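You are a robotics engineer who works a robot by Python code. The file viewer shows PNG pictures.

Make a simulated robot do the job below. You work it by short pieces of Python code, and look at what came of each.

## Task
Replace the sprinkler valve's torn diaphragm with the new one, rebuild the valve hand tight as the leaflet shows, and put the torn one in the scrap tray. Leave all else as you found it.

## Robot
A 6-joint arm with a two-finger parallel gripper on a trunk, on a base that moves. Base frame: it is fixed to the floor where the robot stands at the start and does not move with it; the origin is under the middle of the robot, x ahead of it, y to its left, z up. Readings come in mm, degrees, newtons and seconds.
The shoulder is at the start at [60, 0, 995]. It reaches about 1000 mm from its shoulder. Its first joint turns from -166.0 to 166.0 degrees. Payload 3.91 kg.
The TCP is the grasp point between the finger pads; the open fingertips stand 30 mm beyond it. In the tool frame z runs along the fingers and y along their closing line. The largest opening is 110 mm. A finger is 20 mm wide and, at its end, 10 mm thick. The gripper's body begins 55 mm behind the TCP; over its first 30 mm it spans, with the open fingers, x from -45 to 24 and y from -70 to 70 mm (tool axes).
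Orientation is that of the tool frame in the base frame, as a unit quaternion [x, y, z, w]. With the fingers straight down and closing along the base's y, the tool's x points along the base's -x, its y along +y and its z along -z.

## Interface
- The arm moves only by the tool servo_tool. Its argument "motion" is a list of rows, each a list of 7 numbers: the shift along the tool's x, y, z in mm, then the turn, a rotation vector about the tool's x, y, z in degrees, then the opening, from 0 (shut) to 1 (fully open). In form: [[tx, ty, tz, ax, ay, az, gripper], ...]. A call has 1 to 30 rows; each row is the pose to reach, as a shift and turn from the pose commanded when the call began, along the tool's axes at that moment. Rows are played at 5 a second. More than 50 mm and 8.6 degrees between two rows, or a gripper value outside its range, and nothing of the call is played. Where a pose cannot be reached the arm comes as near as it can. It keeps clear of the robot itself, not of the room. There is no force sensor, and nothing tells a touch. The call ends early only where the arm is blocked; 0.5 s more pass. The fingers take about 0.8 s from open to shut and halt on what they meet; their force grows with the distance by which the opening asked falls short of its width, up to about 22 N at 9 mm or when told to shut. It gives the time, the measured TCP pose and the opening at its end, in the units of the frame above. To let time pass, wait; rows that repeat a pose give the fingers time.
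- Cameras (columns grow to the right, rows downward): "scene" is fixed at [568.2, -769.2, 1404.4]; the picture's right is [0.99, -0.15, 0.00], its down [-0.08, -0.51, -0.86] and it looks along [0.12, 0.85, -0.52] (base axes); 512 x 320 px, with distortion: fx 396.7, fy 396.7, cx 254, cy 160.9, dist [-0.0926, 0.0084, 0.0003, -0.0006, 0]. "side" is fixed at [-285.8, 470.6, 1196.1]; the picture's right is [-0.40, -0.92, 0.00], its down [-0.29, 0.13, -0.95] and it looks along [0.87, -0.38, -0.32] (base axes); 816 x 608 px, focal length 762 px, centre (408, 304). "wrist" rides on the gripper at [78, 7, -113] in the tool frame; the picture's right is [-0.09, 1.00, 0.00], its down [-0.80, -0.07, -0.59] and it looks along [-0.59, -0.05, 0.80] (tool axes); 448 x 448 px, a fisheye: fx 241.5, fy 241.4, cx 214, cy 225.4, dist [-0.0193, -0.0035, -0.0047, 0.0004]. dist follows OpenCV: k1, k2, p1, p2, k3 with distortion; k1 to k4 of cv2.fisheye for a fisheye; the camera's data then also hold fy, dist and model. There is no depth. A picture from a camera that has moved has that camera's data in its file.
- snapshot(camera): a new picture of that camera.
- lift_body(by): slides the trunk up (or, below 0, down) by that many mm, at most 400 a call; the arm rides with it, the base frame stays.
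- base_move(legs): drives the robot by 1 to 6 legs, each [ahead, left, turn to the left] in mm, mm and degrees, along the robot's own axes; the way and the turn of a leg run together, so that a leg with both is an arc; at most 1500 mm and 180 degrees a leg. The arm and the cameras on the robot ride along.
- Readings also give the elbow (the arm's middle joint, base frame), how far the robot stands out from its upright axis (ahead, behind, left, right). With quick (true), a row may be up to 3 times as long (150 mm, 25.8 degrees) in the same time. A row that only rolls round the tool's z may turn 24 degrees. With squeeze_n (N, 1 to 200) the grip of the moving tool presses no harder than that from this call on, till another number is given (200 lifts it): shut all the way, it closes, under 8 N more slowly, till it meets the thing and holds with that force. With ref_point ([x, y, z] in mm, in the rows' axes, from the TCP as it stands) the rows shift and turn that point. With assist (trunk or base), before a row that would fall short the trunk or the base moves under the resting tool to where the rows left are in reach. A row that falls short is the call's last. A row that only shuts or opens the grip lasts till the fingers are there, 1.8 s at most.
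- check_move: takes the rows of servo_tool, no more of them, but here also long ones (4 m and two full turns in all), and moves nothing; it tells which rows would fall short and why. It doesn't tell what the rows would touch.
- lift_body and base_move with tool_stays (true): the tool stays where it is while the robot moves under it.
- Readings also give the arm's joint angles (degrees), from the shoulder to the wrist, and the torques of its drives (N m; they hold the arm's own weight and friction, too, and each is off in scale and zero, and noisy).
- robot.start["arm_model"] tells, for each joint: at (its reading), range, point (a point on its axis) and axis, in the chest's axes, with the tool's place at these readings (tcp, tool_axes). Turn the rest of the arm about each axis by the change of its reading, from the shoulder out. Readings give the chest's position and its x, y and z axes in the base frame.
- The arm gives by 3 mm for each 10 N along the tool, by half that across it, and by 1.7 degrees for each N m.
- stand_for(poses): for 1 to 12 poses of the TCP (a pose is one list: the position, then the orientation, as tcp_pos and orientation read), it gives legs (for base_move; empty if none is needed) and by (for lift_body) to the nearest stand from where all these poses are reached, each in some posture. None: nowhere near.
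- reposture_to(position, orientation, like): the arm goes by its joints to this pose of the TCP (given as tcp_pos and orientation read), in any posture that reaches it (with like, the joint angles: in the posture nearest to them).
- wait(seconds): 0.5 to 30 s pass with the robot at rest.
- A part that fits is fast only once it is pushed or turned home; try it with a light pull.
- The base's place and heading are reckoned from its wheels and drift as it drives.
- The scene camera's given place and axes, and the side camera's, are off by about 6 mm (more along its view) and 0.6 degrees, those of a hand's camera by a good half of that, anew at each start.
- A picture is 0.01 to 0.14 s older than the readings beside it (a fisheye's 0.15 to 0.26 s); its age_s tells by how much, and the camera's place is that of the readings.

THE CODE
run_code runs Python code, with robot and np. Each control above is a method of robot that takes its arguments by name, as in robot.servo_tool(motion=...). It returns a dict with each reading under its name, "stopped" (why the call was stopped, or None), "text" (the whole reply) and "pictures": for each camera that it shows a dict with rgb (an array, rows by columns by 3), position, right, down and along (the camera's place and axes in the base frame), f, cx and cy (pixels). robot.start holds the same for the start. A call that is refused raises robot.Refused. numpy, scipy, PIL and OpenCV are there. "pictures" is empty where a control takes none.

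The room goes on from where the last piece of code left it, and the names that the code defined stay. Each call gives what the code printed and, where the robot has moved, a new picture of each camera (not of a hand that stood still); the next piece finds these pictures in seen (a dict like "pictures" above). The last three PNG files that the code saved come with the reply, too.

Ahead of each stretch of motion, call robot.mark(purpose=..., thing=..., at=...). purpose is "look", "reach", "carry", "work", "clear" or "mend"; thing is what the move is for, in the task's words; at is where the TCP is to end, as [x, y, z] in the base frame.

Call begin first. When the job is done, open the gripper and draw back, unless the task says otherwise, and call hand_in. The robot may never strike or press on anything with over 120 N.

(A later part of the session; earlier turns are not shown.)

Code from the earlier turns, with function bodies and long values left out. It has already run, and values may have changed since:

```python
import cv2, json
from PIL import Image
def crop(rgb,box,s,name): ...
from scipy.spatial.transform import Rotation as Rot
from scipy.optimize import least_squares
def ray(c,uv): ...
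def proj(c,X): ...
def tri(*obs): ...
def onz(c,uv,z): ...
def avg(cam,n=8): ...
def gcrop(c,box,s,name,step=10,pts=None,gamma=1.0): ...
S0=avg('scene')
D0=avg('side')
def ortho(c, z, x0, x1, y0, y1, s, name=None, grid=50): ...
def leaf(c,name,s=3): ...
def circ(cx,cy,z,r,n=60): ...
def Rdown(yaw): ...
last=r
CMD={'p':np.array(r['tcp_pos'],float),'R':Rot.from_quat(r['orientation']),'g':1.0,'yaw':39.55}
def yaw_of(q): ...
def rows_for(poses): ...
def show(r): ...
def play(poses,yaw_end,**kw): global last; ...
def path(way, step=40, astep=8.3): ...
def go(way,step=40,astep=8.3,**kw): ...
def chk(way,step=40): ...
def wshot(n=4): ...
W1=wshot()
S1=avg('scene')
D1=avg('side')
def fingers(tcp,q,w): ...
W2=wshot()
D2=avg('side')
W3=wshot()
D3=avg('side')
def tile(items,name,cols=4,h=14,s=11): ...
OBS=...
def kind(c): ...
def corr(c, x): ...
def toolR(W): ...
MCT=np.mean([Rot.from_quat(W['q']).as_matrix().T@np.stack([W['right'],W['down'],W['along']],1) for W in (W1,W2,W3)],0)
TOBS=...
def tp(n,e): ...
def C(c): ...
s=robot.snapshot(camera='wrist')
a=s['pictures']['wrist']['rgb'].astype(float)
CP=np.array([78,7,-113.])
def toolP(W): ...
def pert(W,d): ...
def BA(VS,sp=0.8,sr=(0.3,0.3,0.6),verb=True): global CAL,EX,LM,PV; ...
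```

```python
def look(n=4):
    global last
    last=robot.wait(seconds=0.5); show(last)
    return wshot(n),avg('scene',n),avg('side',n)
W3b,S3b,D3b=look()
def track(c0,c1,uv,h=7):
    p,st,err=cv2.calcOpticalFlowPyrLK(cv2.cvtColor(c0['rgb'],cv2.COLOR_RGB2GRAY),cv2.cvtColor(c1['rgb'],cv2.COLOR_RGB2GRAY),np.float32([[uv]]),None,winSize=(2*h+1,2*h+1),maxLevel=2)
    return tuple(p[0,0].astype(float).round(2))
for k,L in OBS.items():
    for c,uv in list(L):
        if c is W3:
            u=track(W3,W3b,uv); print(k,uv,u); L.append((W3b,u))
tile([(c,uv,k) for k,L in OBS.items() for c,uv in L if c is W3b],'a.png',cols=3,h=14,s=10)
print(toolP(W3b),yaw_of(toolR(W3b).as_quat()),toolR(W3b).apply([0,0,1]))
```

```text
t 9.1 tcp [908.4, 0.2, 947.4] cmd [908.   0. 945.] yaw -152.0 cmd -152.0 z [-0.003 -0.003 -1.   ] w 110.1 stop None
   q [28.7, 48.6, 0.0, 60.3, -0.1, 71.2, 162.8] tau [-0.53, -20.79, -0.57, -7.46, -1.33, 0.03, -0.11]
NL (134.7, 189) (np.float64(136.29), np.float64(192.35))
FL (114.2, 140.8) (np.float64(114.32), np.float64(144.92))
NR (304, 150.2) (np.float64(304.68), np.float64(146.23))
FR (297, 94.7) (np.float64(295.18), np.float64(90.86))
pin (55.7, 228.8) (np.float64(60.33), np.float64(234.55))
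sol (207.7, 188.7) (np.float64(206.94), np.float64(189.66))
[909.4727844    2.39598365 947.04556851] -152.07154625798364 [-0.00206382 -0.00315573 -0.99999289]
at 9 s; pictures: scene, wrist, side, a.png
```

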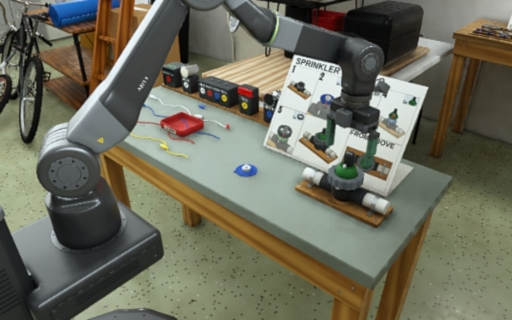

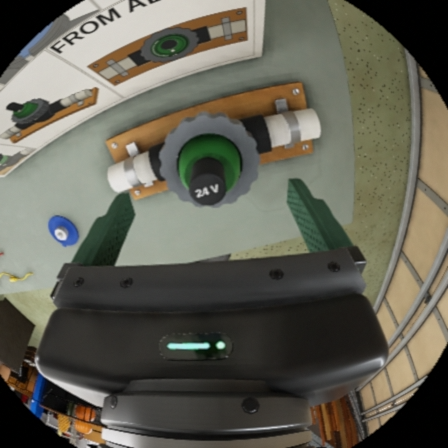

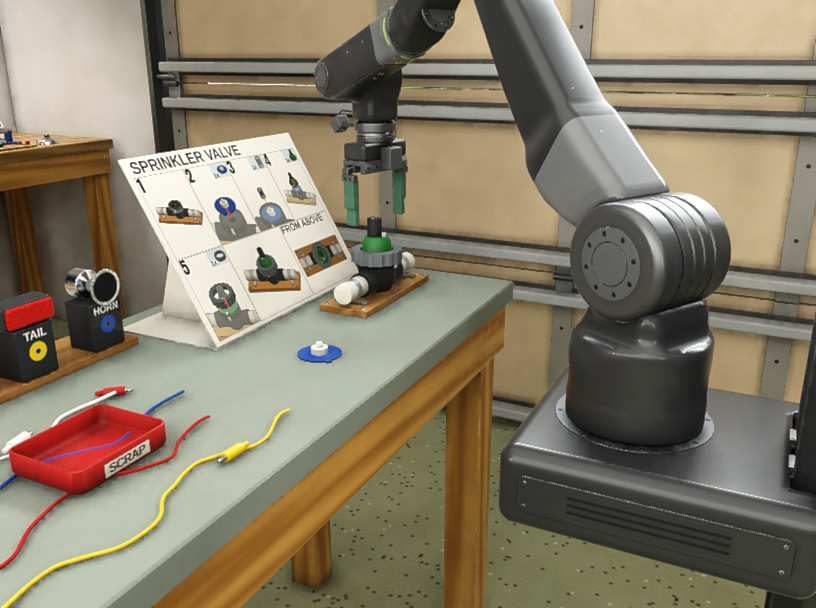

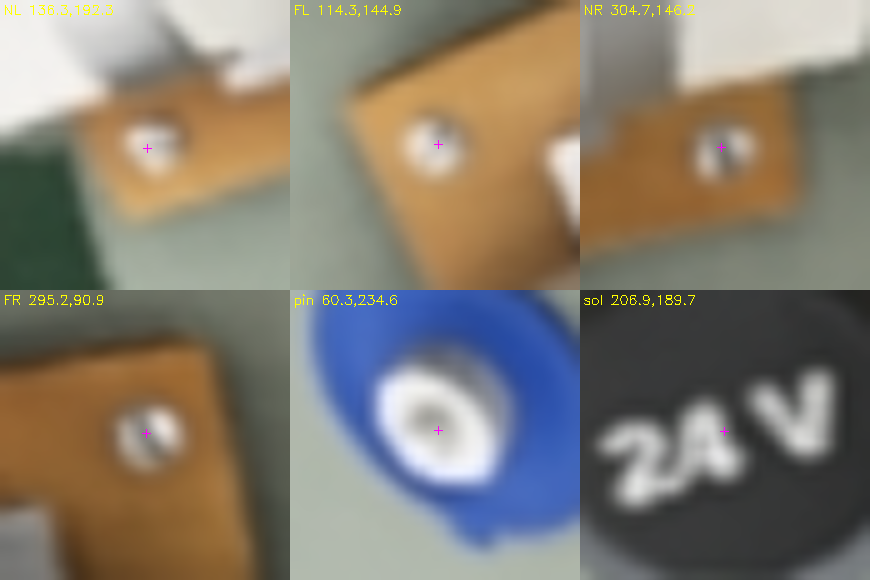

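```python
for k,uv in {'NL':(136.9,192.2),'FL':(114.1,145.0),'NR':(304.9,146.6),'FR':(295.5,91.2),'sol':(206.8,189.4)}.items():
    OBS[k][-1]=(W3b,uv)
OBS.pop('pin')
OBS['hub']=[(W1,(343.6,190.0)),(W3b,(60.0,233.9)),(S0,(245.9,167.0)),(D0,(319,346.0))]
# tool poses for the fixed-camera observations: copies of the readings
T1=dict(W1);T2=dict(W2)
TOBS=[(c,({id(W1):T1,id(W2):T2,id(W3):W3b}[id(W)] if kind(c)!='w' else W3b),n,uv,sg) if kind(c)!='w' else (W3b,W3b,n,uv,sg) for c,W,n,uv,sg in TOBS]
VS=[W1,W2,W3,W3b,T1,T2]
SG=np.array([[3,3,1,.3,.3,.6],[4,4,1.5,.3,.3,3],[2,2,2,.3,.3,3],[.7,.7,.7,.15,.15,.2],[.7,.7,.7,.2,.2,.2],[.7,.7,.7,.2,.2,.2]])
import inspect
def BA(VS,SG,verb=True):
    global CAL,LM,EX,PV
    names=list(OBS); nv=len(VS); x0=np.r_[np.zeros(18),24,-63,48,26,30,10,np.concatenate([tri(*OBS[k])[0] for k in names]),np.zeros(6*nv)]
    def res(x,verbose=False):
        cal={'w':x[:6],'s':x[6:12],'d':x[12:18]};e=x[18:24];X=x[24:24+3*len(names)].reshape(-1,3);pv=x[24+3*len(names):].reshape(-1,6);R=[]
        Wp={id(W):pert(W,d) for W,d in zip(VS,pv)}
        cache={}
        def cc(c):
            if id(c) not in cache: cache[id(c)]=corr(Wp.get(id(c),c),cal[kind(c)])
            return cache[id(c)]
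        R+=list(x[:6]/[2.5,2.5,2.5,.4,.4,.4])+list(x[6:12]/[8,8,10,.7,.7,.7])+list(x[12:18]/[8,8,10,.7,.7,.7])+[(e[4]-30)/1.0,(e[5]-10)/1.]
        R+=list((pv/SG).ravel())
        for k,p in zip(names,X):
            for c,uv in OBS[k]:
                d=proj(cc(c),p)-uv; R+=list(d/(0.8 if k in('hub','bleed') else .4))
                if verbose: print(k,kind(c),d.round(1),end='; ')
        for c,W,n,uv,sg in TOBS:
            w=Wp[id(W)]
            d=proj(cc(c),toolP(w)+toolR(w).apply(tp(n,e)))-uv; R+=list(d/sg)
            if verbose: print(n,kind(c),d.round(1),end='; ')
        zz=[X[names.index(k)][2] for k in('NL','FL','NR','FR')]; R+=list((zz-np.mean(zz))/0.4)
        return np.array(R)
    s=least_squares(res,x0,loss='soft_l1',f_scale=2,x_scale='jac',max_nfev=40); res(s.x,verb)
    x=s.x; CAL={'w':x[:6],'s':x[6:12],'d':x[12:18]};EX=x[18:24];LM=dict(zip(names,x[24:24+3*len(names)].reshape(-1,3)));PV=x[24+3*len(names):].reshape(-1,6)
    sd=np.sqrt(np.diag(np.linalg.inv(s.jac.T@s.jac)))
    print('\ncost',s.cost,{k:v.round(2) for k,v in CAL.items()},EX.round(1),'\nsd',sd[:6].round(2));print(PV.round(2))
    for i,k in enumerate(names): print(k,LM[k].round(1),sd[24+3*i:27+3*i].round(1))
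    print('board centre',np.mean([LM[k] for k in('NL','FL','NR','FR')],0))
BA(VS,SG)
def CW(W):
    for w,d in zip(VS,PV):
        if w is W: return C(pert(W,d))
    return C(W)
VC=np.mean([LM[k] for k in('NL','FL','NR','FR')],0)[:2]
pts=np.vstack([circ(*VC,863,44),circ(*VC,863,29),circ(*VC,841,44)])
gcrop(D0,(330,200,430,300),9,'c.png',pts=proj(C(D0),pts))
ortho(CW(W3b),863,VC[0]-60,VC[0]+60,VC[1]-60,VC[1]+60,8,'a.png',10);
```

```text
NL w [ 0. -0.]; NL w [ 0.1 -0.2]; NL w [0.1 0. ]; NL s [ 0.4 -0.1]; NL d [0. 0.]; NL w [0. 0.]; FL w [-0.1  0.1]; FL w [-0.2  0. ]; FL d [-0.  0.]; FL w [-0. -0.]; NR w [ 0.2 -0. ]; NR w [ 0.  -0.1]; NR s [-0.2  0.2]; NR d [ 0.  -0.1]; NR w [0.1 0.1]; FR w [-0.1  0. ]; FR w [0.1 0.1]; FR w [-0.2 -0.1]; sol w [0. 0.]; sol w [-0. -0.]; sol s [ 0.1 -0.1]; sol d [-0.2  0.2]; sol w [0.1 0.1]; bleed w [-0.   0.2]; bleed s [-0.2 -0.4]; bleed d [0.1 0.4]; hub w [-0.2  0.2]; hub w [0.1 0.4]; hub s [0.1 0. ]; hub d [-0.1  0.2]; f+ d [-0.   0.1]; f- d [0.3 0.2]; f+ d [ 0.3 -0.1]; f- d [-0. -0.]; f- d [ 0.2 -0.3]; f+ d [-0.2 -0.2]; f+ s [-0.1  0.4]; f- s [-0.1  0.8]; c-+ w [ 0.2 -0.5]; c-- w [0.1 0.1]; c++ w [ 0.1 -0.1]; c+- w [-0.1 -0. ]; sA w [-0.1 -0.1]; sA d [ 0.1 -0. ]; sA d [-0.1 -0.3]; sA s [-0.1 -0.1]; sB w [ 0.  -0.1]; sB d [-0.1  0. ]; sB d [-0. -0.]; sB s [-0.2  0.1]; sC w [ 0.  -0.1]; sC d [-0.1  0. ]; sC d [-0.1  0.3]; sC s [0.1 0.2]; sD w [0.  0.3]; sD d [ 0.2 -0.1]; sD d [-0.1  0. ]; sD s [ 0.  -0.4]; 
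cost 11.906773942092713 {'w': array([ 2.27, -2.27, -1.42, -0.16,  0.61,  0.36]), 's': array([-8.03,  6.04,  3.29, -0.28,  0.5 ,  0.58]), 'd': array([-3.51,  7.98,  2.99,  0.11,  0.43,  0.09])} [ 22.2 -62.6  45.4  24.9  29.8   9.4] 
sd [0.32 0.79 1.07 0.19 0.17 0.13]
[[ 0.84  0.63 -0.01  0.02 -0.02 -0.22]
 [ 1.11  0.57 -0.06  0.03  0.04  0.18]
 [ 0.39  0.33  1.26 -0.04 -0.06  2.71]
 [-0.4  -0.39 -0.15  0.01  0.04  0.1 ]
 [ 0.16 -0.24  0.37  0.07 -0.01  0.07]
 [ 0.14  0.53 -0.24 -0.03  0.01  0.  ]]
NL [813.4  63.6 792.3] [0.9 0.8 1.4]
FL [867.1 107.9 792.3] [0.9 0.9 1.4]
NR [ 953.  -104.6  792.3] [1.  0.9 1.4]
FR [1006.5  -60.1  792.3] [1.1 0.9 1.4]
sol [913.3   4.4 917.1] [0.8 0.6 1.2]
bleed [899.   -7.5 892.8] [1.2 0.9 1.7]
hub [686.1 179.6 791.1] [1.7 1.5 1.7]
board centre [909.95905165   1.6896078  792.27720245]
at 9 s; pictures: c.png, a.png
```

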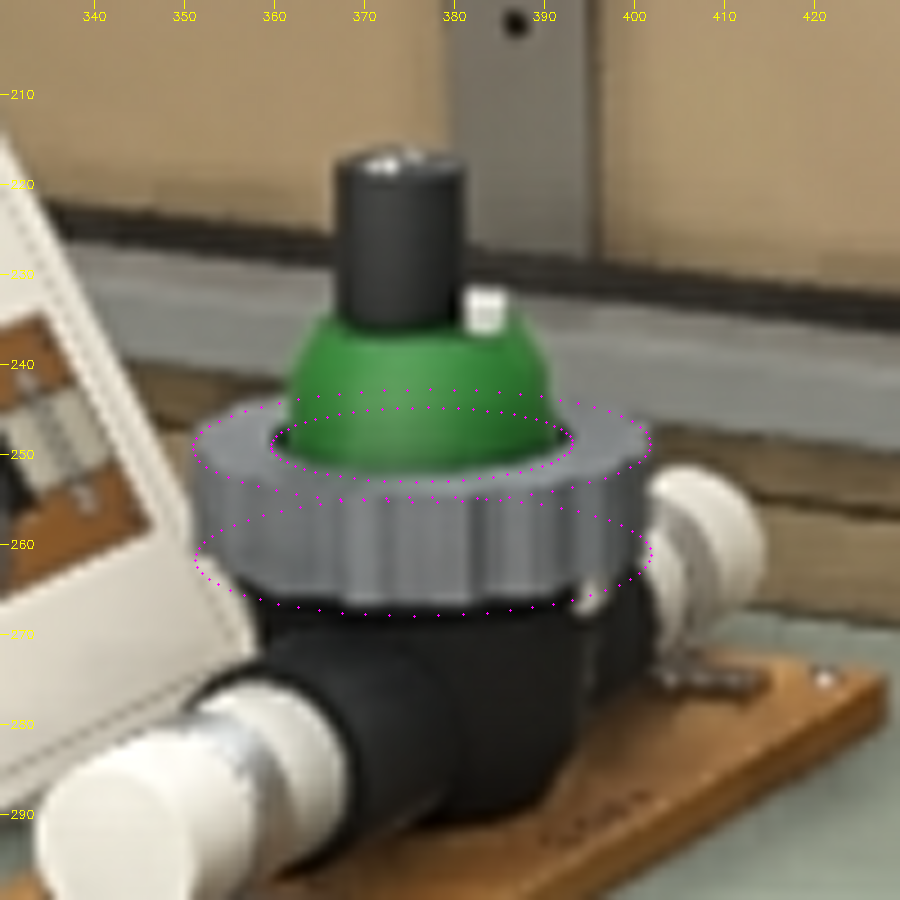

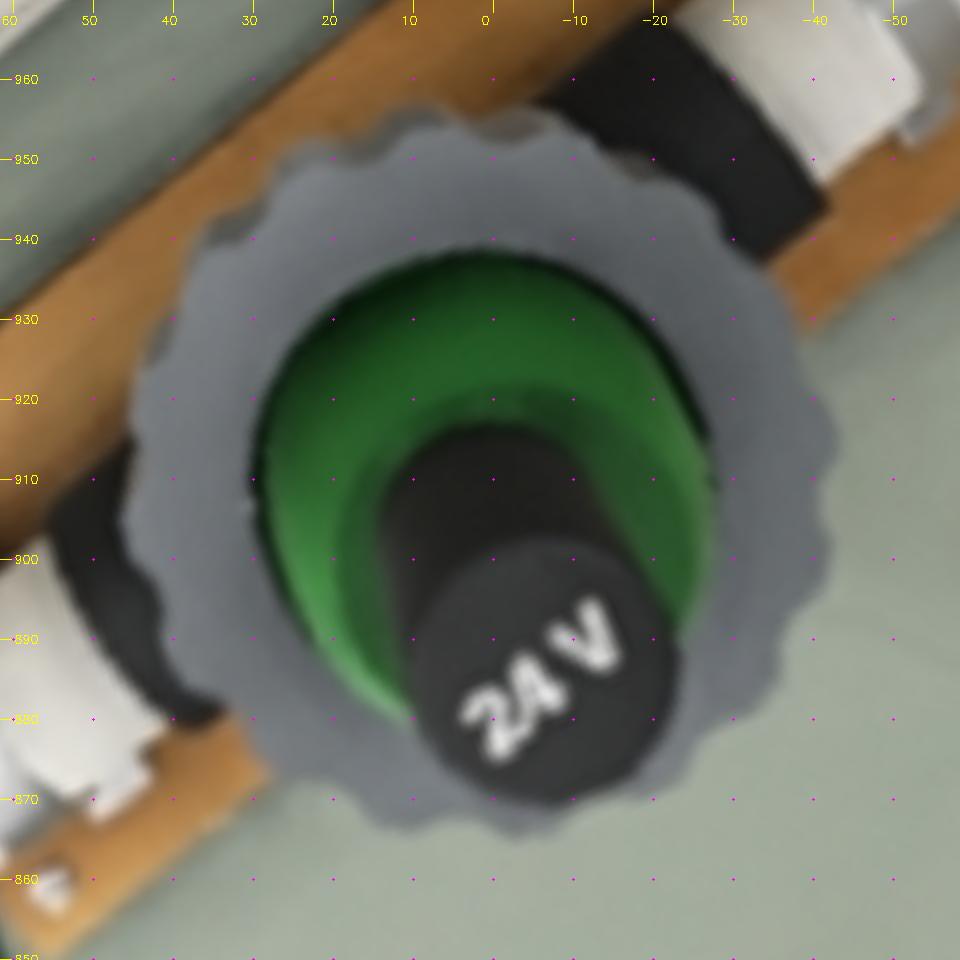

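```python
OFF=np.array([-1.1,-2.0,-1.5])
VX,VY=909.0,-0.4
robot.mark(purpose="reach",thing="valve's ring",at=[VX,VY,875])
r=go([([VX,VY,900],-139,0.96,24),([VX,VY,874.5],-139,0.95,13)])
W4,S4,D4=look()
gcrop(W4,(60,80,380,290),4,'a.png',20)
gcrop(D4,(325,190,435,300),9,'b.png')
```

```text
t 10.3 tcp [908.2, 0.8, 875.0] cmd [ 9.090e+02 -4.000e-01  8.745e+02] yaw -139.1 cmd -139.0 z [-0.003  0.001 -1.   ] w 105.0 stop None
   q [28.7, 53.6, 0.0, 63.5, 0.0, 62.8, 150.0] tau [0.19, -21.45, -0.95, -6.99, -1.29, -0.08, -0.09]
t 10.8 tcp [908.0, 0.6, 875.5] cmd [ 9.090e+02 -4.000e-01  8.745e+02] yaw -139.1 cmd -139.0 z [ 0.  0. -1.] w 105.0 stop None
   q [28.7, 53.6, 0.0, 63.5, 0.0, 62.8, 150.0] tau [-0.08, -21.27, -0.83, -7.44, -1.23, 0.08, -0.08]
at 11 s; pictures: scene, wrist, side, a.png, b.png
```

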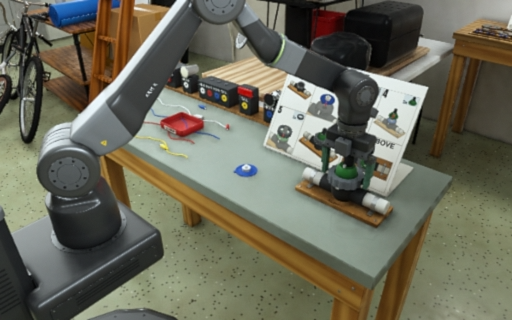

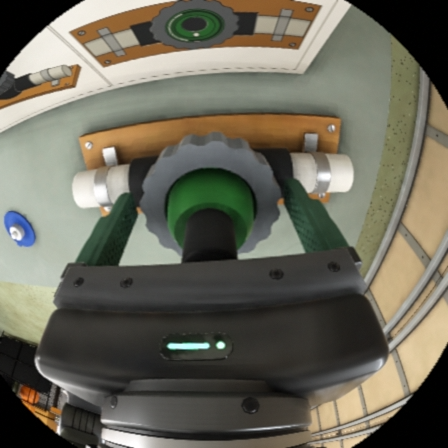

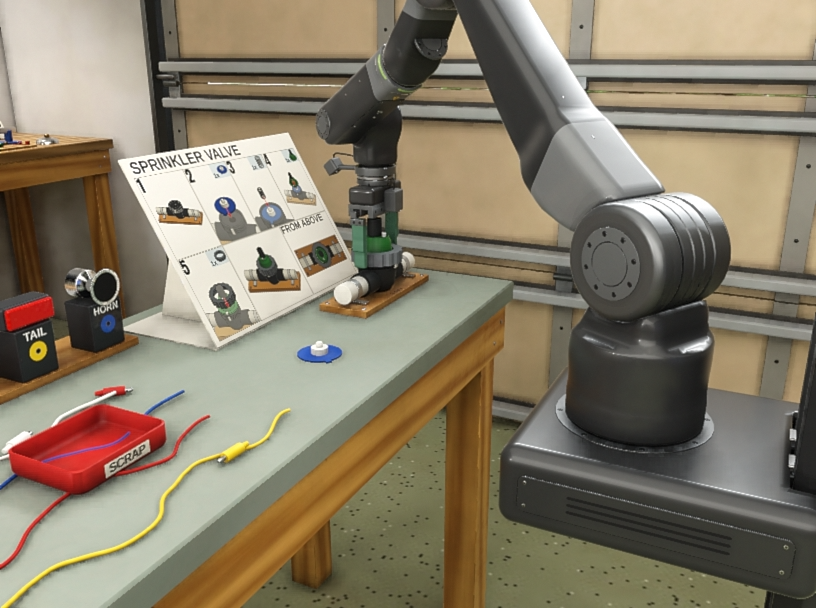

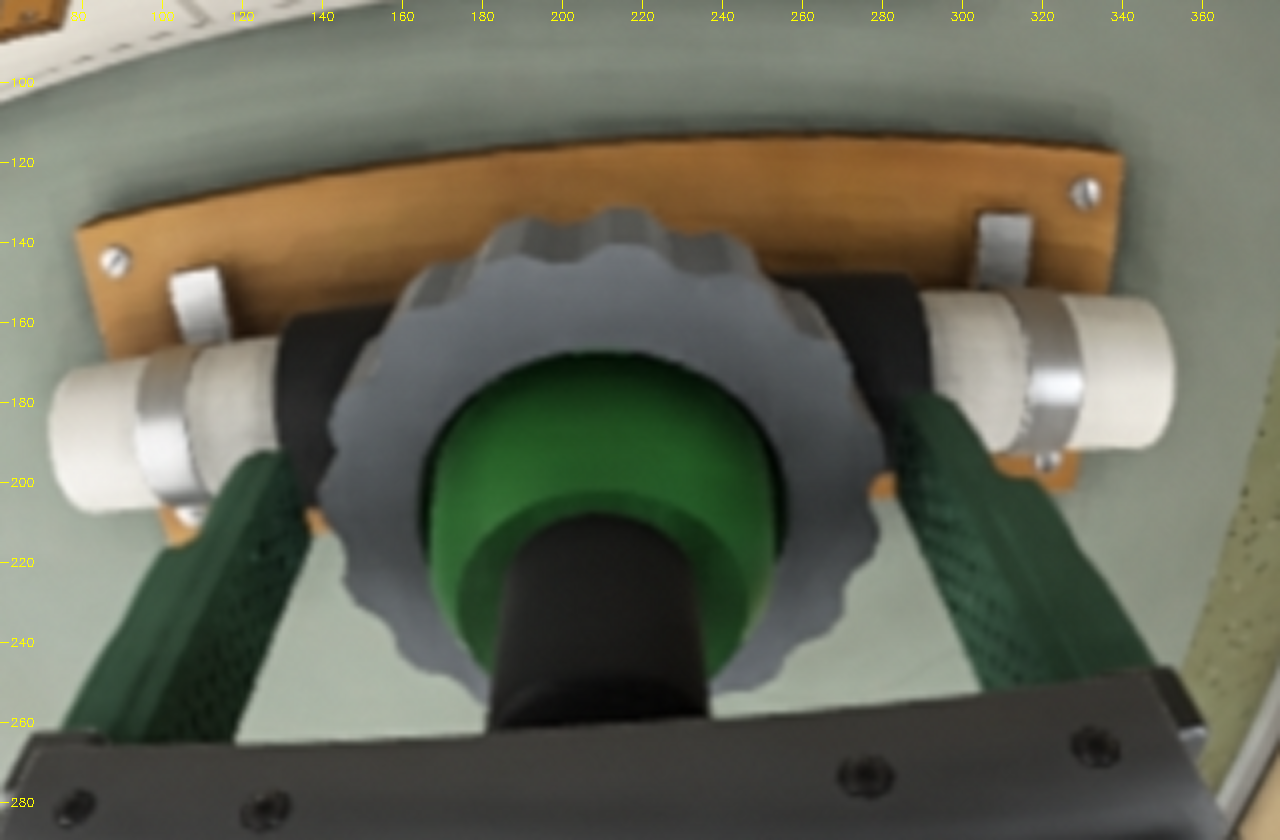

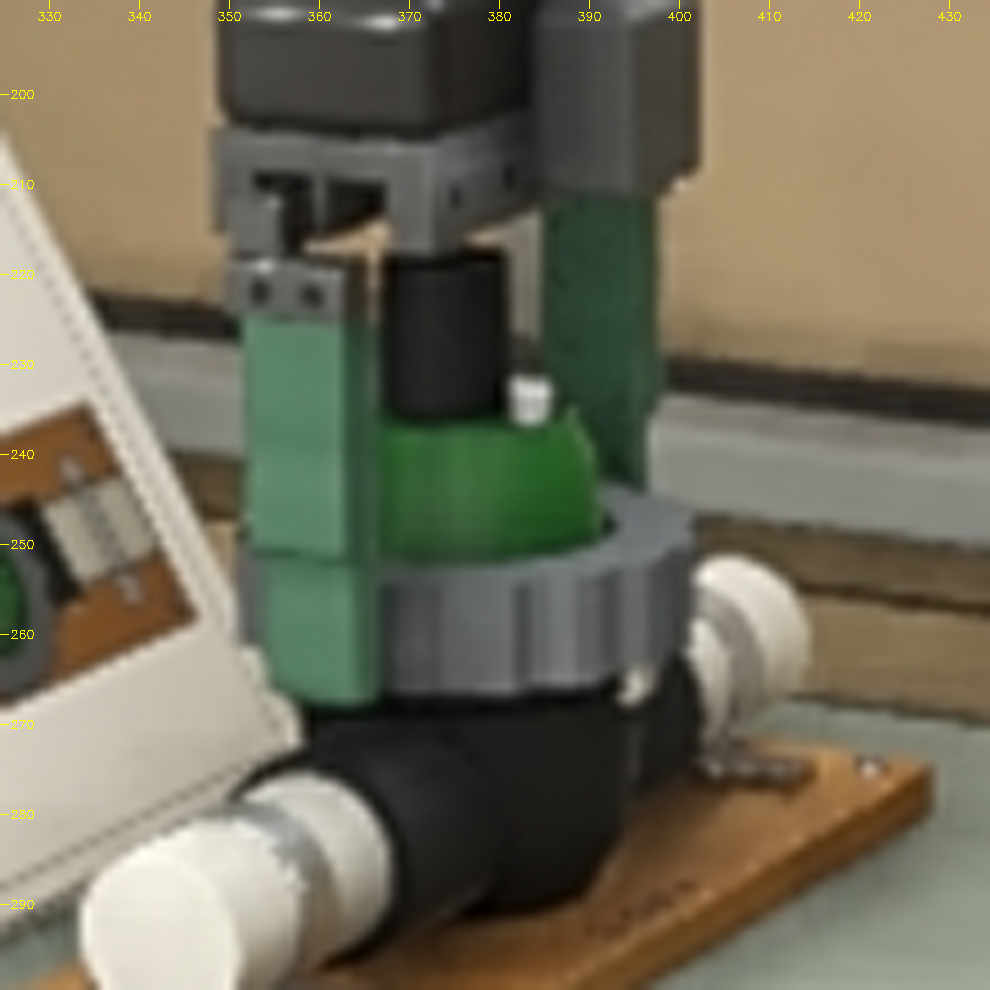

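```python
np.set_printoptions(suppress=True,linewidth=160)
def toolcam(W):
    # wrist camera in the tool frame (pose-noise free)
    c=dict(W); c['position']=CP.copy(); U,_,Vt=np.linalg.svd(MCT); M=U@Vt; c['right'],c['down'],c['along']=M.T
    return C(c)
def tortho(W,z,h,s,name=None,pts=None,c0=(0,0),gamma=1.0):
    # tool-plane view at tool z: right=+y, down=-x (as in the wrist picture)
    c=toolcam(W); a=np.arange(-h,h,1/s)
    Y,X=np.meshgrid(c0[1]+a,c0[0]-a)
    uv=proj(c,np.stack([X.ravel(),Y.ravel(),np.full(X.size,z)],1)).astype(np.float32).reshape(*X.shape,2)
    im=cv2.remap(c['rgb'],uv[...,0],uv[...,1],cv2.INTER_CUBIC)
    im=np.ascontiguousarray((255*(im/255.)**gamma).astype(np.uint8))
    for x in np.arange(-200,201,10):
        for y in np.arange(-200,201,10):
            cv2.circle(im,(int((y-c0[1]+h)*s),int((c0[0]-x+h)*s)),3 if x==0 and y==0 else 1,(255,255,0),-1)
        cv2.putText(im,str(x),(2,int((c0[0]-x+h)*s)+4),0,0.4,(255,255,0),1);cv2.putText(im,str(x),(int((x-c0[1]+h)*s)-8,12),0,0.4,(255,255,0),1)
    if pts is not None:
        for p in pts: cv2.circle(im,(int((p[1]-c0[1]+h)*s),int((c0[0]-p[0]+h)*s)),1,(255,0,255),-1)
    if name: Image.fromarray(im).save(name)
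    return im
def locate(W,obs):
    # tool position in the camera-calibrated frame from board screws
    def res(d): 
        c=C(pert(W,d)); return np.r_[np.concatenate([(proj(c,LM[k])-uv)/.4 for k,uv in obs.items()]),d/[3,3,1.0,.15,.15,.3]]
    s=least_squares(res,np.zeros(6)); w=pert(W,s.x)
    print('pert',s.x.round(2),'res',(s.fun[:-6]*.4).round(1),'tool',toolP(w).round(1),'CMD-tool',(CMD['p']-toolP(w)).round(1)); return w
w=locate(W4,{'FL':(87.8,144.7),'FR':(330.7,127.2),'NR':(320.7,194.3)})
zt=toolP(w)[2]-865.3
tortho(W4,zt,60,8,'a.png',np.vstack([circ(0,0,0,44.5,120),circ(0,0,0,29,120)]));print(zt,toolR(w).inv().apply([*VC,865.3]-toolP(w)))
```

```text
pert [-0.38 -1.06  0.48 -0.04  0.01 -0.05] res [-0.1 -0.1 -0.4  0.1  0.5  0.1] tool [909.4   2.5 876.3] CMD-tool [-0.4 -2.9 -1.8]
10.997620898551986 [-0.11776724  0.91681318 10.9977853 ]
at 11 s; pictures: a.png
```

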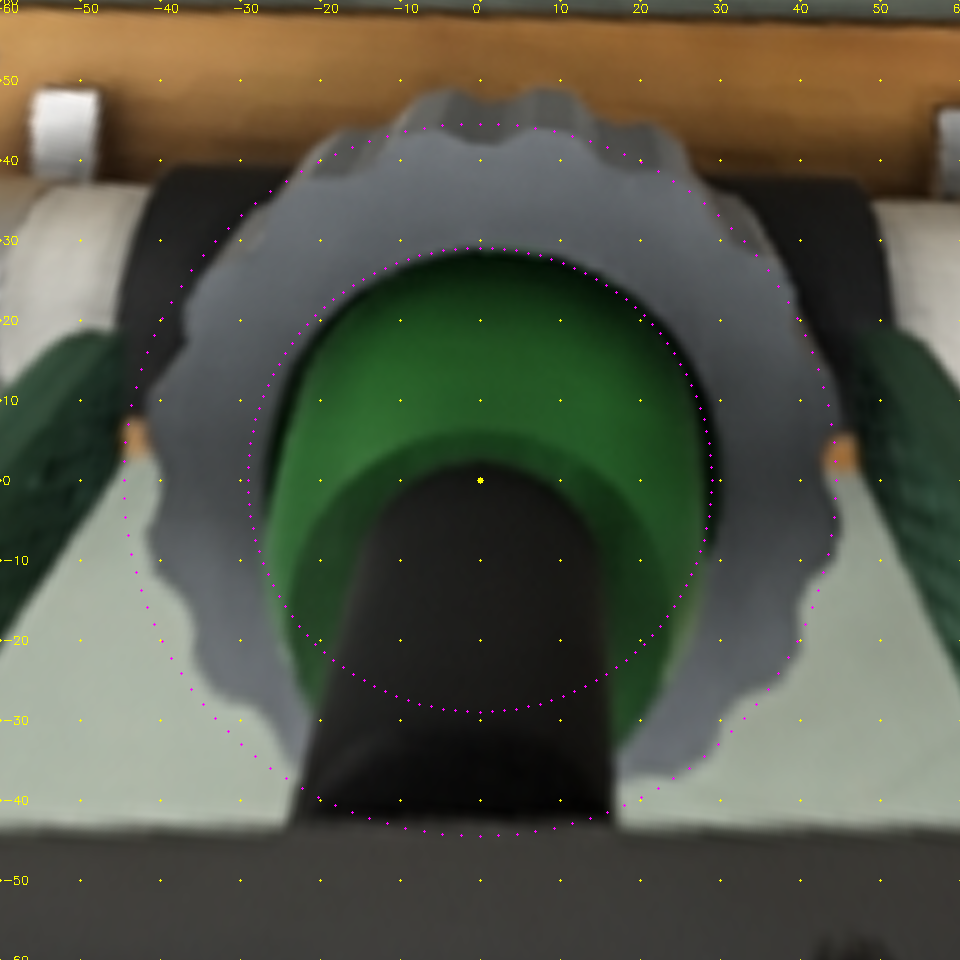

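```python
VX,VY=909.8,-1.4
robot.mark(purpose="work",thing="valve's ring",at=[VX,VY,875])
p=np.array([VX,VY,874.5])
poses=[(p,Rdown(-139),0.88),(p,Rdown(-139),0.0)]
r=play(poses,-139)
poses=[(p,Rdown(-139+a),0.0) for a in (5,12,22,34,45)]
r=play(poses,-94)
W5,S5,D5=look()
tortho(W5,11,60,8,'a.png',np.vstack([circ(0,0,0,44,120),circ(0,0,0,29,120)]));
gcrop(D5,(325,190,435,300),9,'b.png')
```

```text
t 11.9 tcp [910.0, 0.2, 875.6] cmd [909.8  -1.4 874.5] yaw -139.1 cmd -139.0 z [-0.003  0.001 -1.   ] w 89.2 stop None
   q [28.8, 53.6, 0.0, 63.4, 0.0, 63.0, 149.9] tau [-0.7, -21.31, -0.83, -6.7, -0.36, 1.1, -0.22]
t 13.3 tcp [910.4, -0.0, 875.9] cmd [909.8  -1.4 874.5] yaw -94.3 cmd -94.0 z [ 0.001 -0.001 -1.   ] w 89.2 stop None
   q [28.8, 53.7, 0.0, 63.3, -0.2, 63.0, 104.9] tau [-0.87, -21.09, -0.71, -5.89, -1.12, -0.29, -0.13]
t 13.8 tcp [910.4, -0.0, 875.8] cmd [909.8  -1.4 874.5] yaw -94.1 cmd -94.0 z [ 0.  0. -1.] w 89.2 stop None
   q [28.8, 53.7, 0.0, 63.3, -0.2, 62.9, 104.8] tau [-0.52, -21.15, -0.84, -6.88, -1.4, -1.13, -0.08]
at 14 s; pictures: scene, wrist, side, a.png, b.png
```

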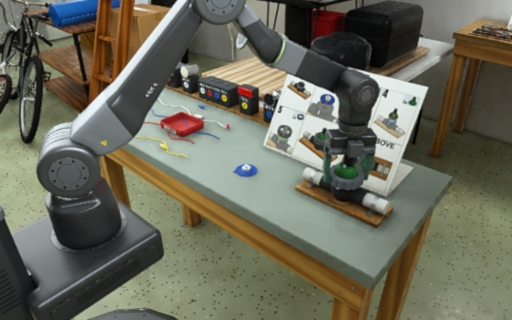

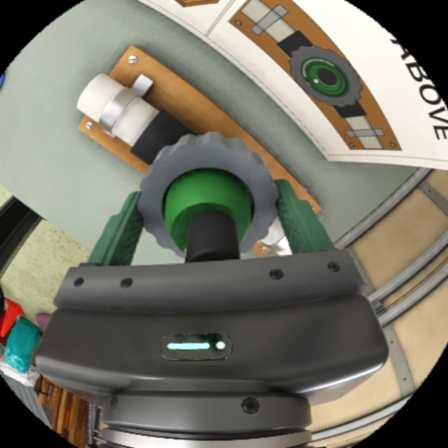

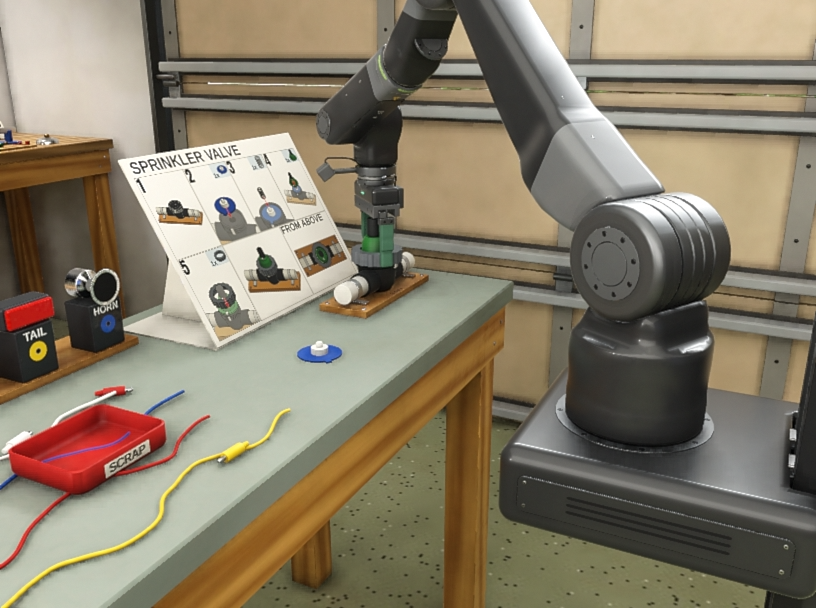

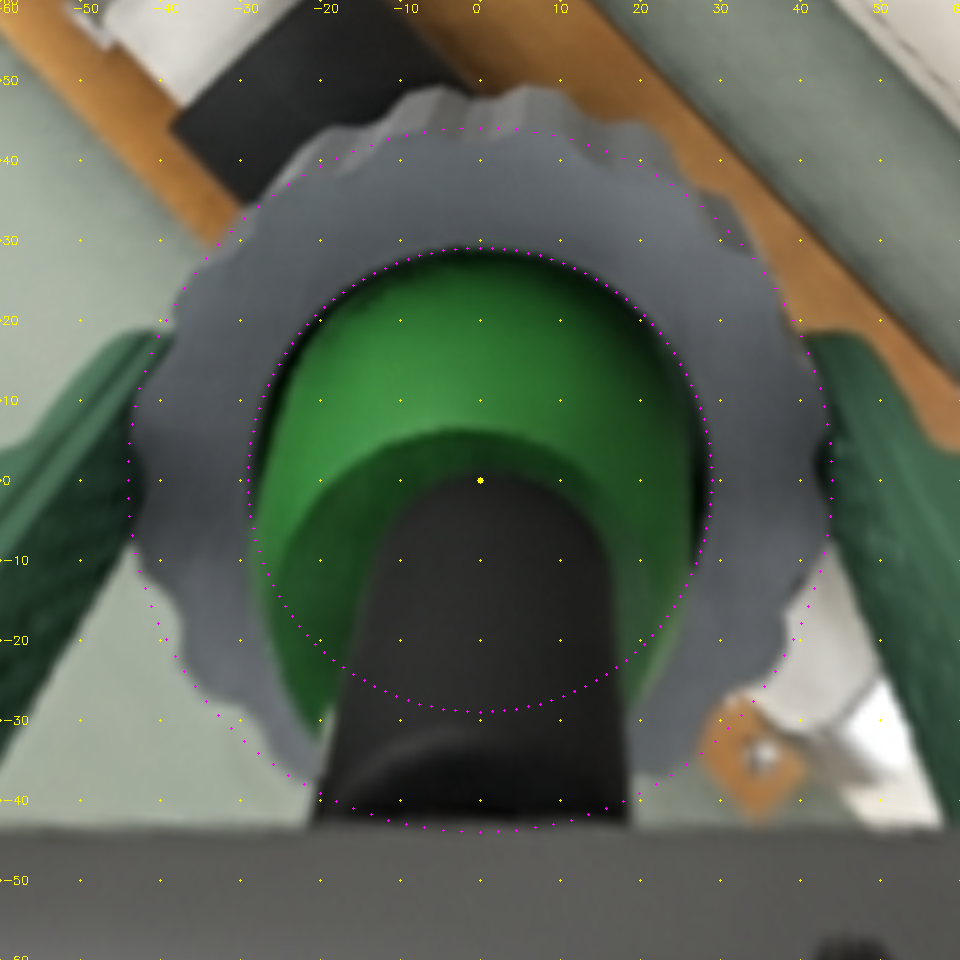

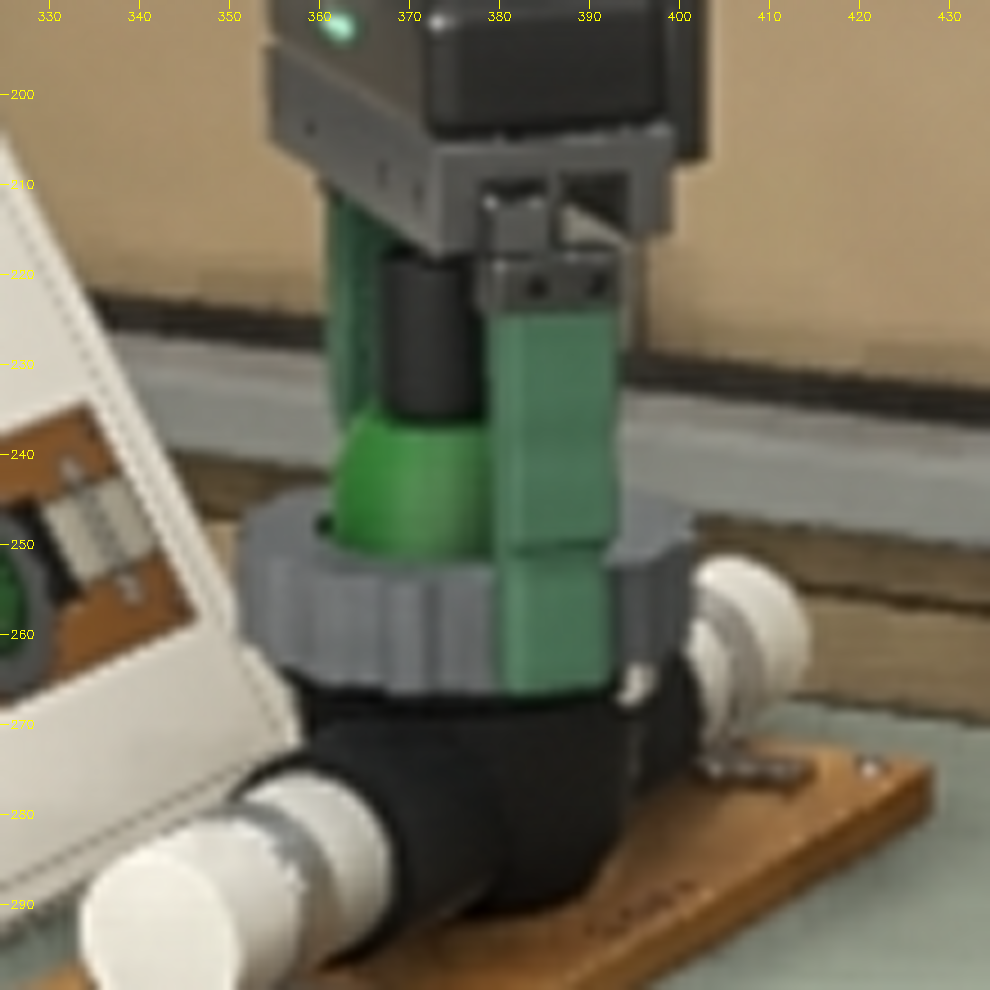

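```python
def roll(yaw1,dz,g,step=22.5,**kw):
    y0=CMD['yaw'];p0=CMD['p'].copy();n=int(np.ceil(abs(yaw1-y0)/step-1e-6))
    poses=[(p0+[0,0,dz*i/n],Rdown(y0+(yaw1-y0)*i/n),g) for i in range(1,n+1)]
    return play(poses,yaw1,**kw)
try:
    r=roll(176,3.0,0.0)
except robot.Refused as e:
    print('refused',e)
W6,S6,D6=look()
tortho(W6,11,60,8,'a.png',np.vstack([circ(0,0,0,44,120),circ(0,0,0,29,120)]));
gcrop(D6,(325,190,435,300),9,'b.png')
```

```text
t 16.8 tcp [908.7, 1.5, 878.2] cmd [909.8  -1.4 877.5] yaw 175.9 cmd 176.0 z [-0.004  0.    -1.   ] w 89.2 stop None
   q [28.7, 53.5, 0.0, 63.2, -0.1, 63.4, -165.1] tau [-0.03, -22.87, -1.09, -8.84, -1.49, -0.12, -0.18]
t 17.3 tcp [908.7, 1.6, 878.2] cmd [909.8  -1.4 877.5] yaw 175.9 cmd 176.0 z [-0.004  0.    -1.   ] w 89.2 stop None
   q [28.7, 53.5, 0.0, 63.2, -0.1, 63.4, -165.1] tau [-0.46, -22.76, -0.49, -9.07, -1.43, -0.4, -0.1]
at 17 s; pictures: scene, wrist, side, a.png, b.png
```

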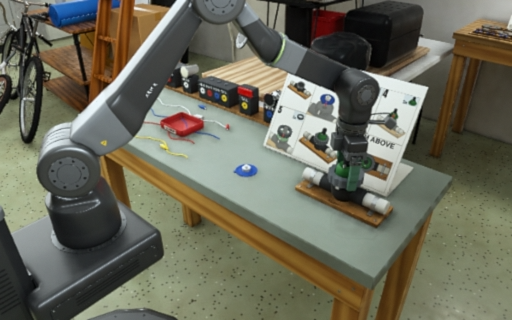

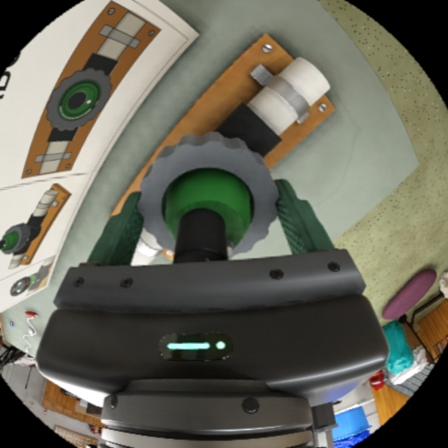

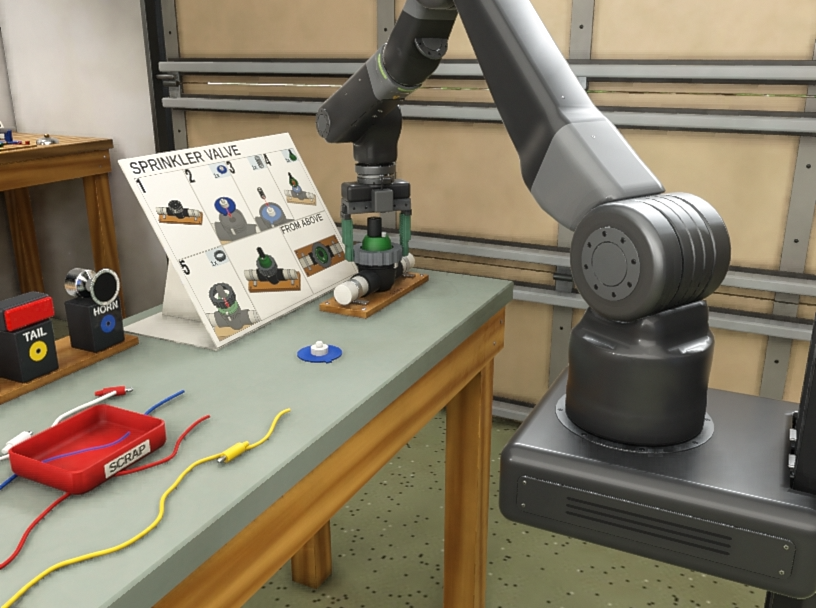

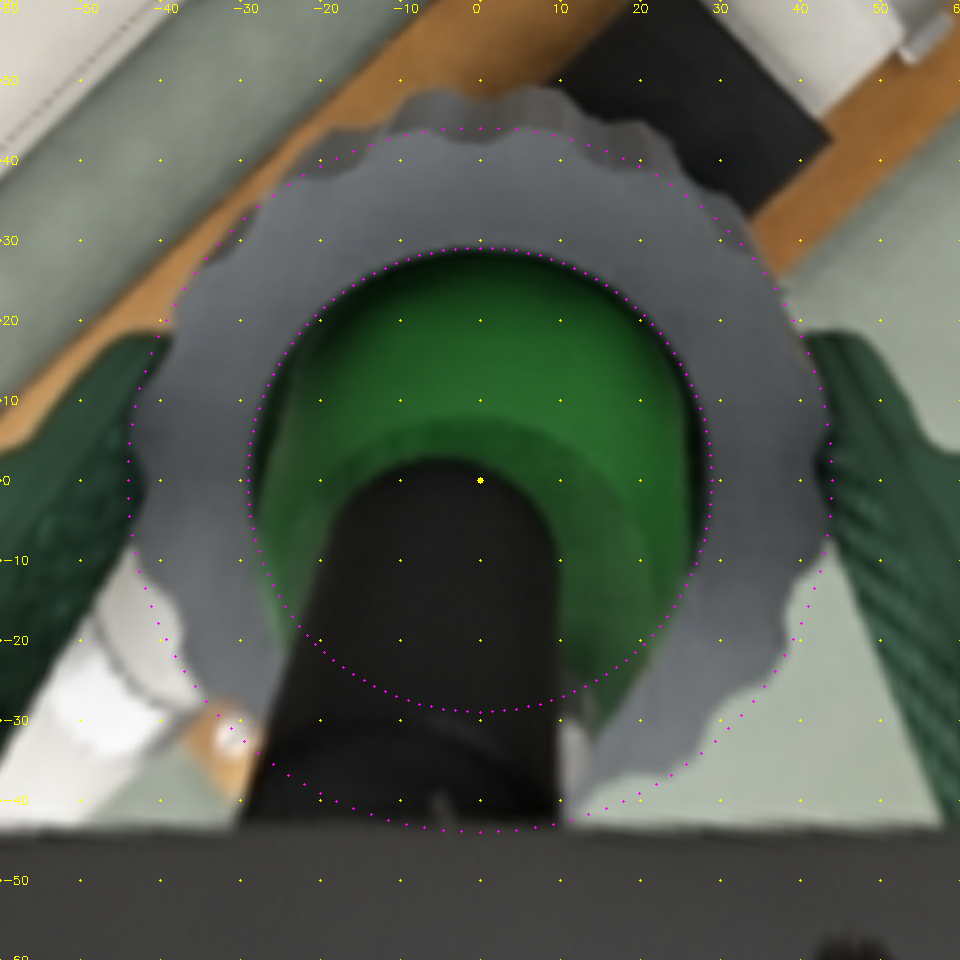

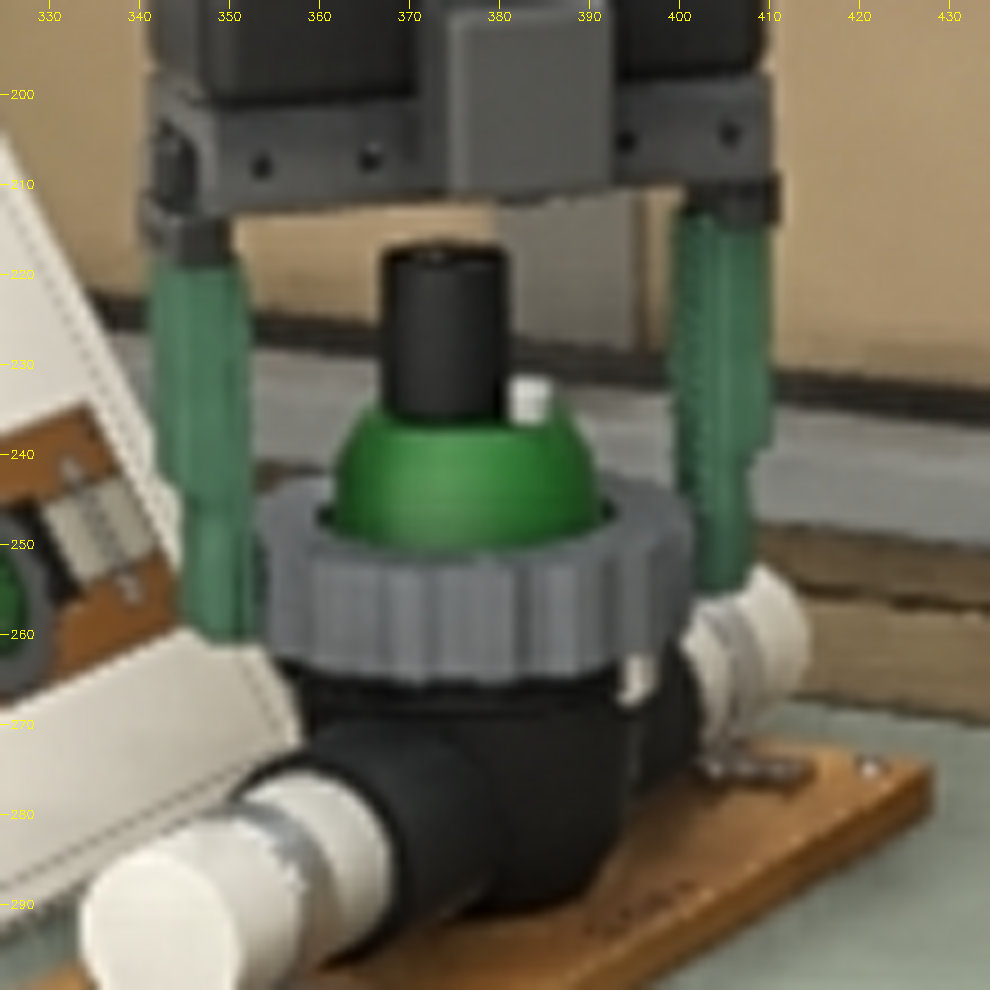

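```python
r=go([([VX,VY,881.5],176,0.0,2)])
D=avg('side',4);gcrop(D,(325,190,435,300),9,'b.png')
```

```text
t 17.8 tcp [908.8, 1.5, 878.2] cmd [909.8  -1.4 881.5] yaw 175.9 cmd 176.0 z [-0.006  0.    -1.   ] w 89.2 stop None
   q [28.8, 53.5, 0.0, 63.1, 0.0, 63.6, -165.2] tau [0.17, -28.4, -1.03, -12.42, -2.32, -0.6, -0.13]
at 18 s; pictures: scene, wrist, side, b.png
```

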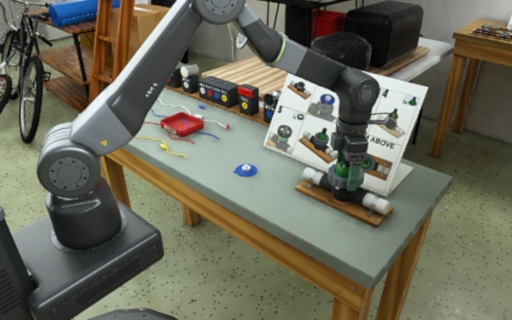

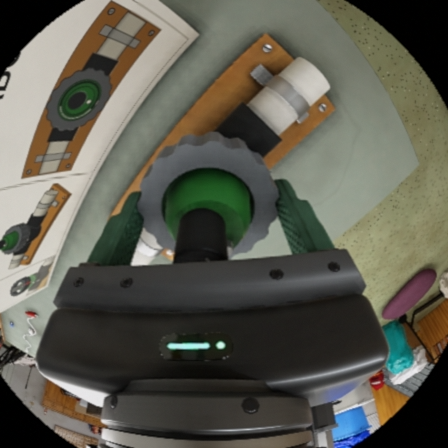

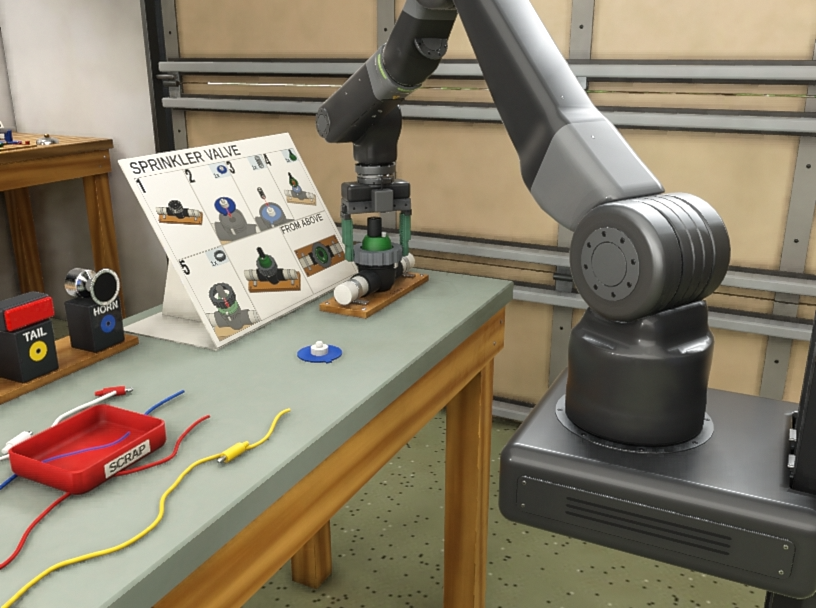

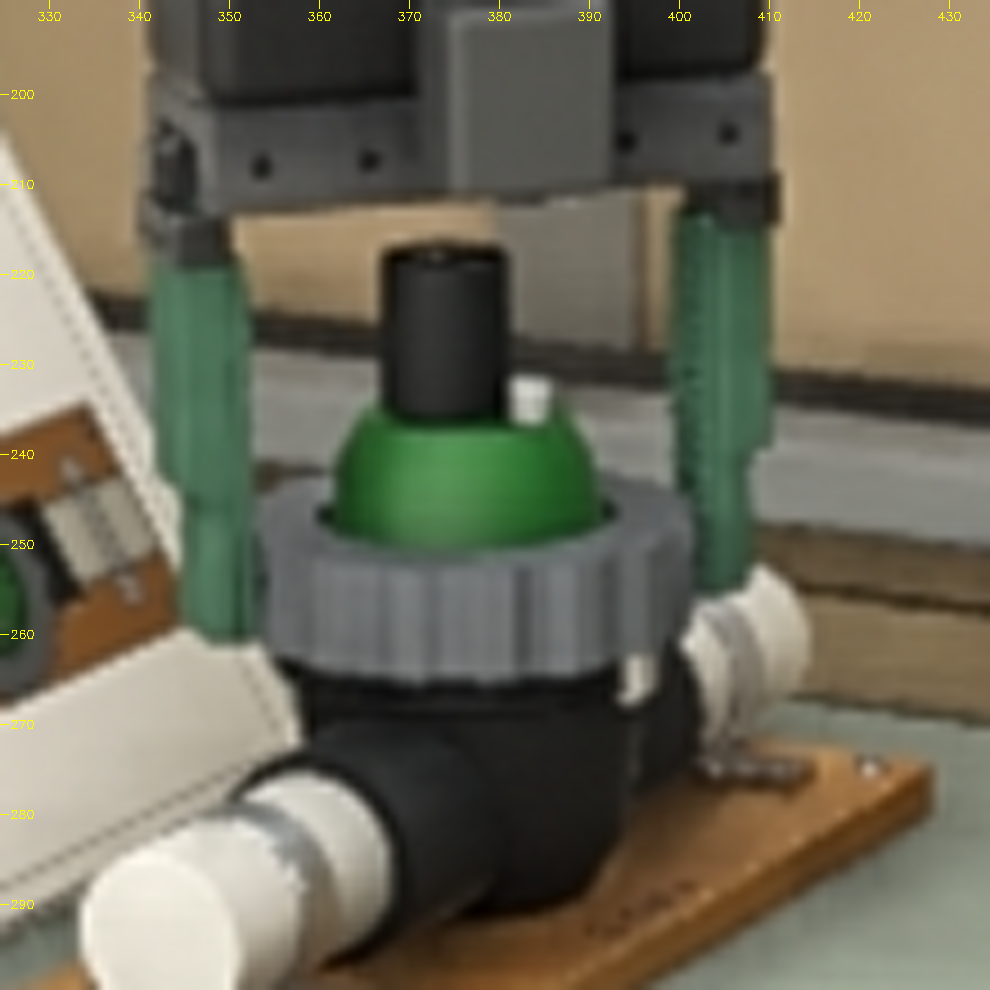

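```python
VX,VY=909.4,-0.8
p=np.array([VX,VY,877.2])
poses=[(p,Rdown(176),0.0),(p,Rdown(176),0.94)]
poses+=[(p,Rdown(176-22.5*i),0.94) for i in range(1,15)]
poses+=[(p,Rdown(-139),0.0)]
r=play(poses,-139)
z0=r['tcp_pos'][2]
for k in range(4):
    y1=min(176,CMD['yaw']+90); da=y1-CMD['yaw']
    r=roll(y1,da/360*3.0+(2.5 if k==0 else 0),0.0)
    ex=r['tcp_pos'][2]-z0-(y1+139)/360*3.0
    print('extra rise',round(ex,2))
    if ex>1.3: break
D=avg('side',4);gcrop(D,(325,190,435,300),9,'b.png')
```

```text
t 22.9 tcp [909.2, 1.4, 878.7] cmd [909.4  -0.8 877.2] yaw -139.1 cmd -139.0 z [ 0.003  0.003 -1.   ] w 88.8 stop None
   q [28.8, 53.4, 0.0, 63.2, 0.1, 63.1, 149.8] tau [0.06, -21.08, -0.5, -8.35, -1.43, -0.18, -0.07]
t 24.2 tcp [910.9, 0.1, 878.7] cmd [909.4  -0.8 880.4] yaw -48.8 cmd -49.0 z [-0.001  0.003 -1.   ] w 88.8 stop None
   q [28.9, 53.3, 0.0, 63.2, 0.2, 63.4, 59.3] tau [2.14, -24.23, -0.91, -8.83, -2.51, 0.93, -0.09]
extra rise -0.75
t 25.4 tcp [908.6, 0.5, 881.0] cmd [909.4  -0.8 881.2] yaw 41.2 cmd 41.0 z [ 0.001 -0.002 -1.   ] w 88.8 stop None
   q [28.8, 53.3, 0.0, 63.2, -0.1, 63.4, -30.6] tau [1.67, -23.51, -0.67, -7.57, -2.13, 1.43, -0.1]
extra rise 0.8
t 26.6 tcp [909.2, -0.2, 882.5] cmd [909.4  -0.8 882. ] yaw 131.2 cmd 131.0 z [ 0.  0. -1.] w 88.8 stop None
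   q [28.7, 53.1, 0.0, 63.3, -0.1, 63.3, -120.4] tau [-0.65, -25.06, -0.69, -7.93, -1.61, 1.08, -0.11]
extra rise 1.55
at 27 s; pictures: scene, wrist, side, b.png
```

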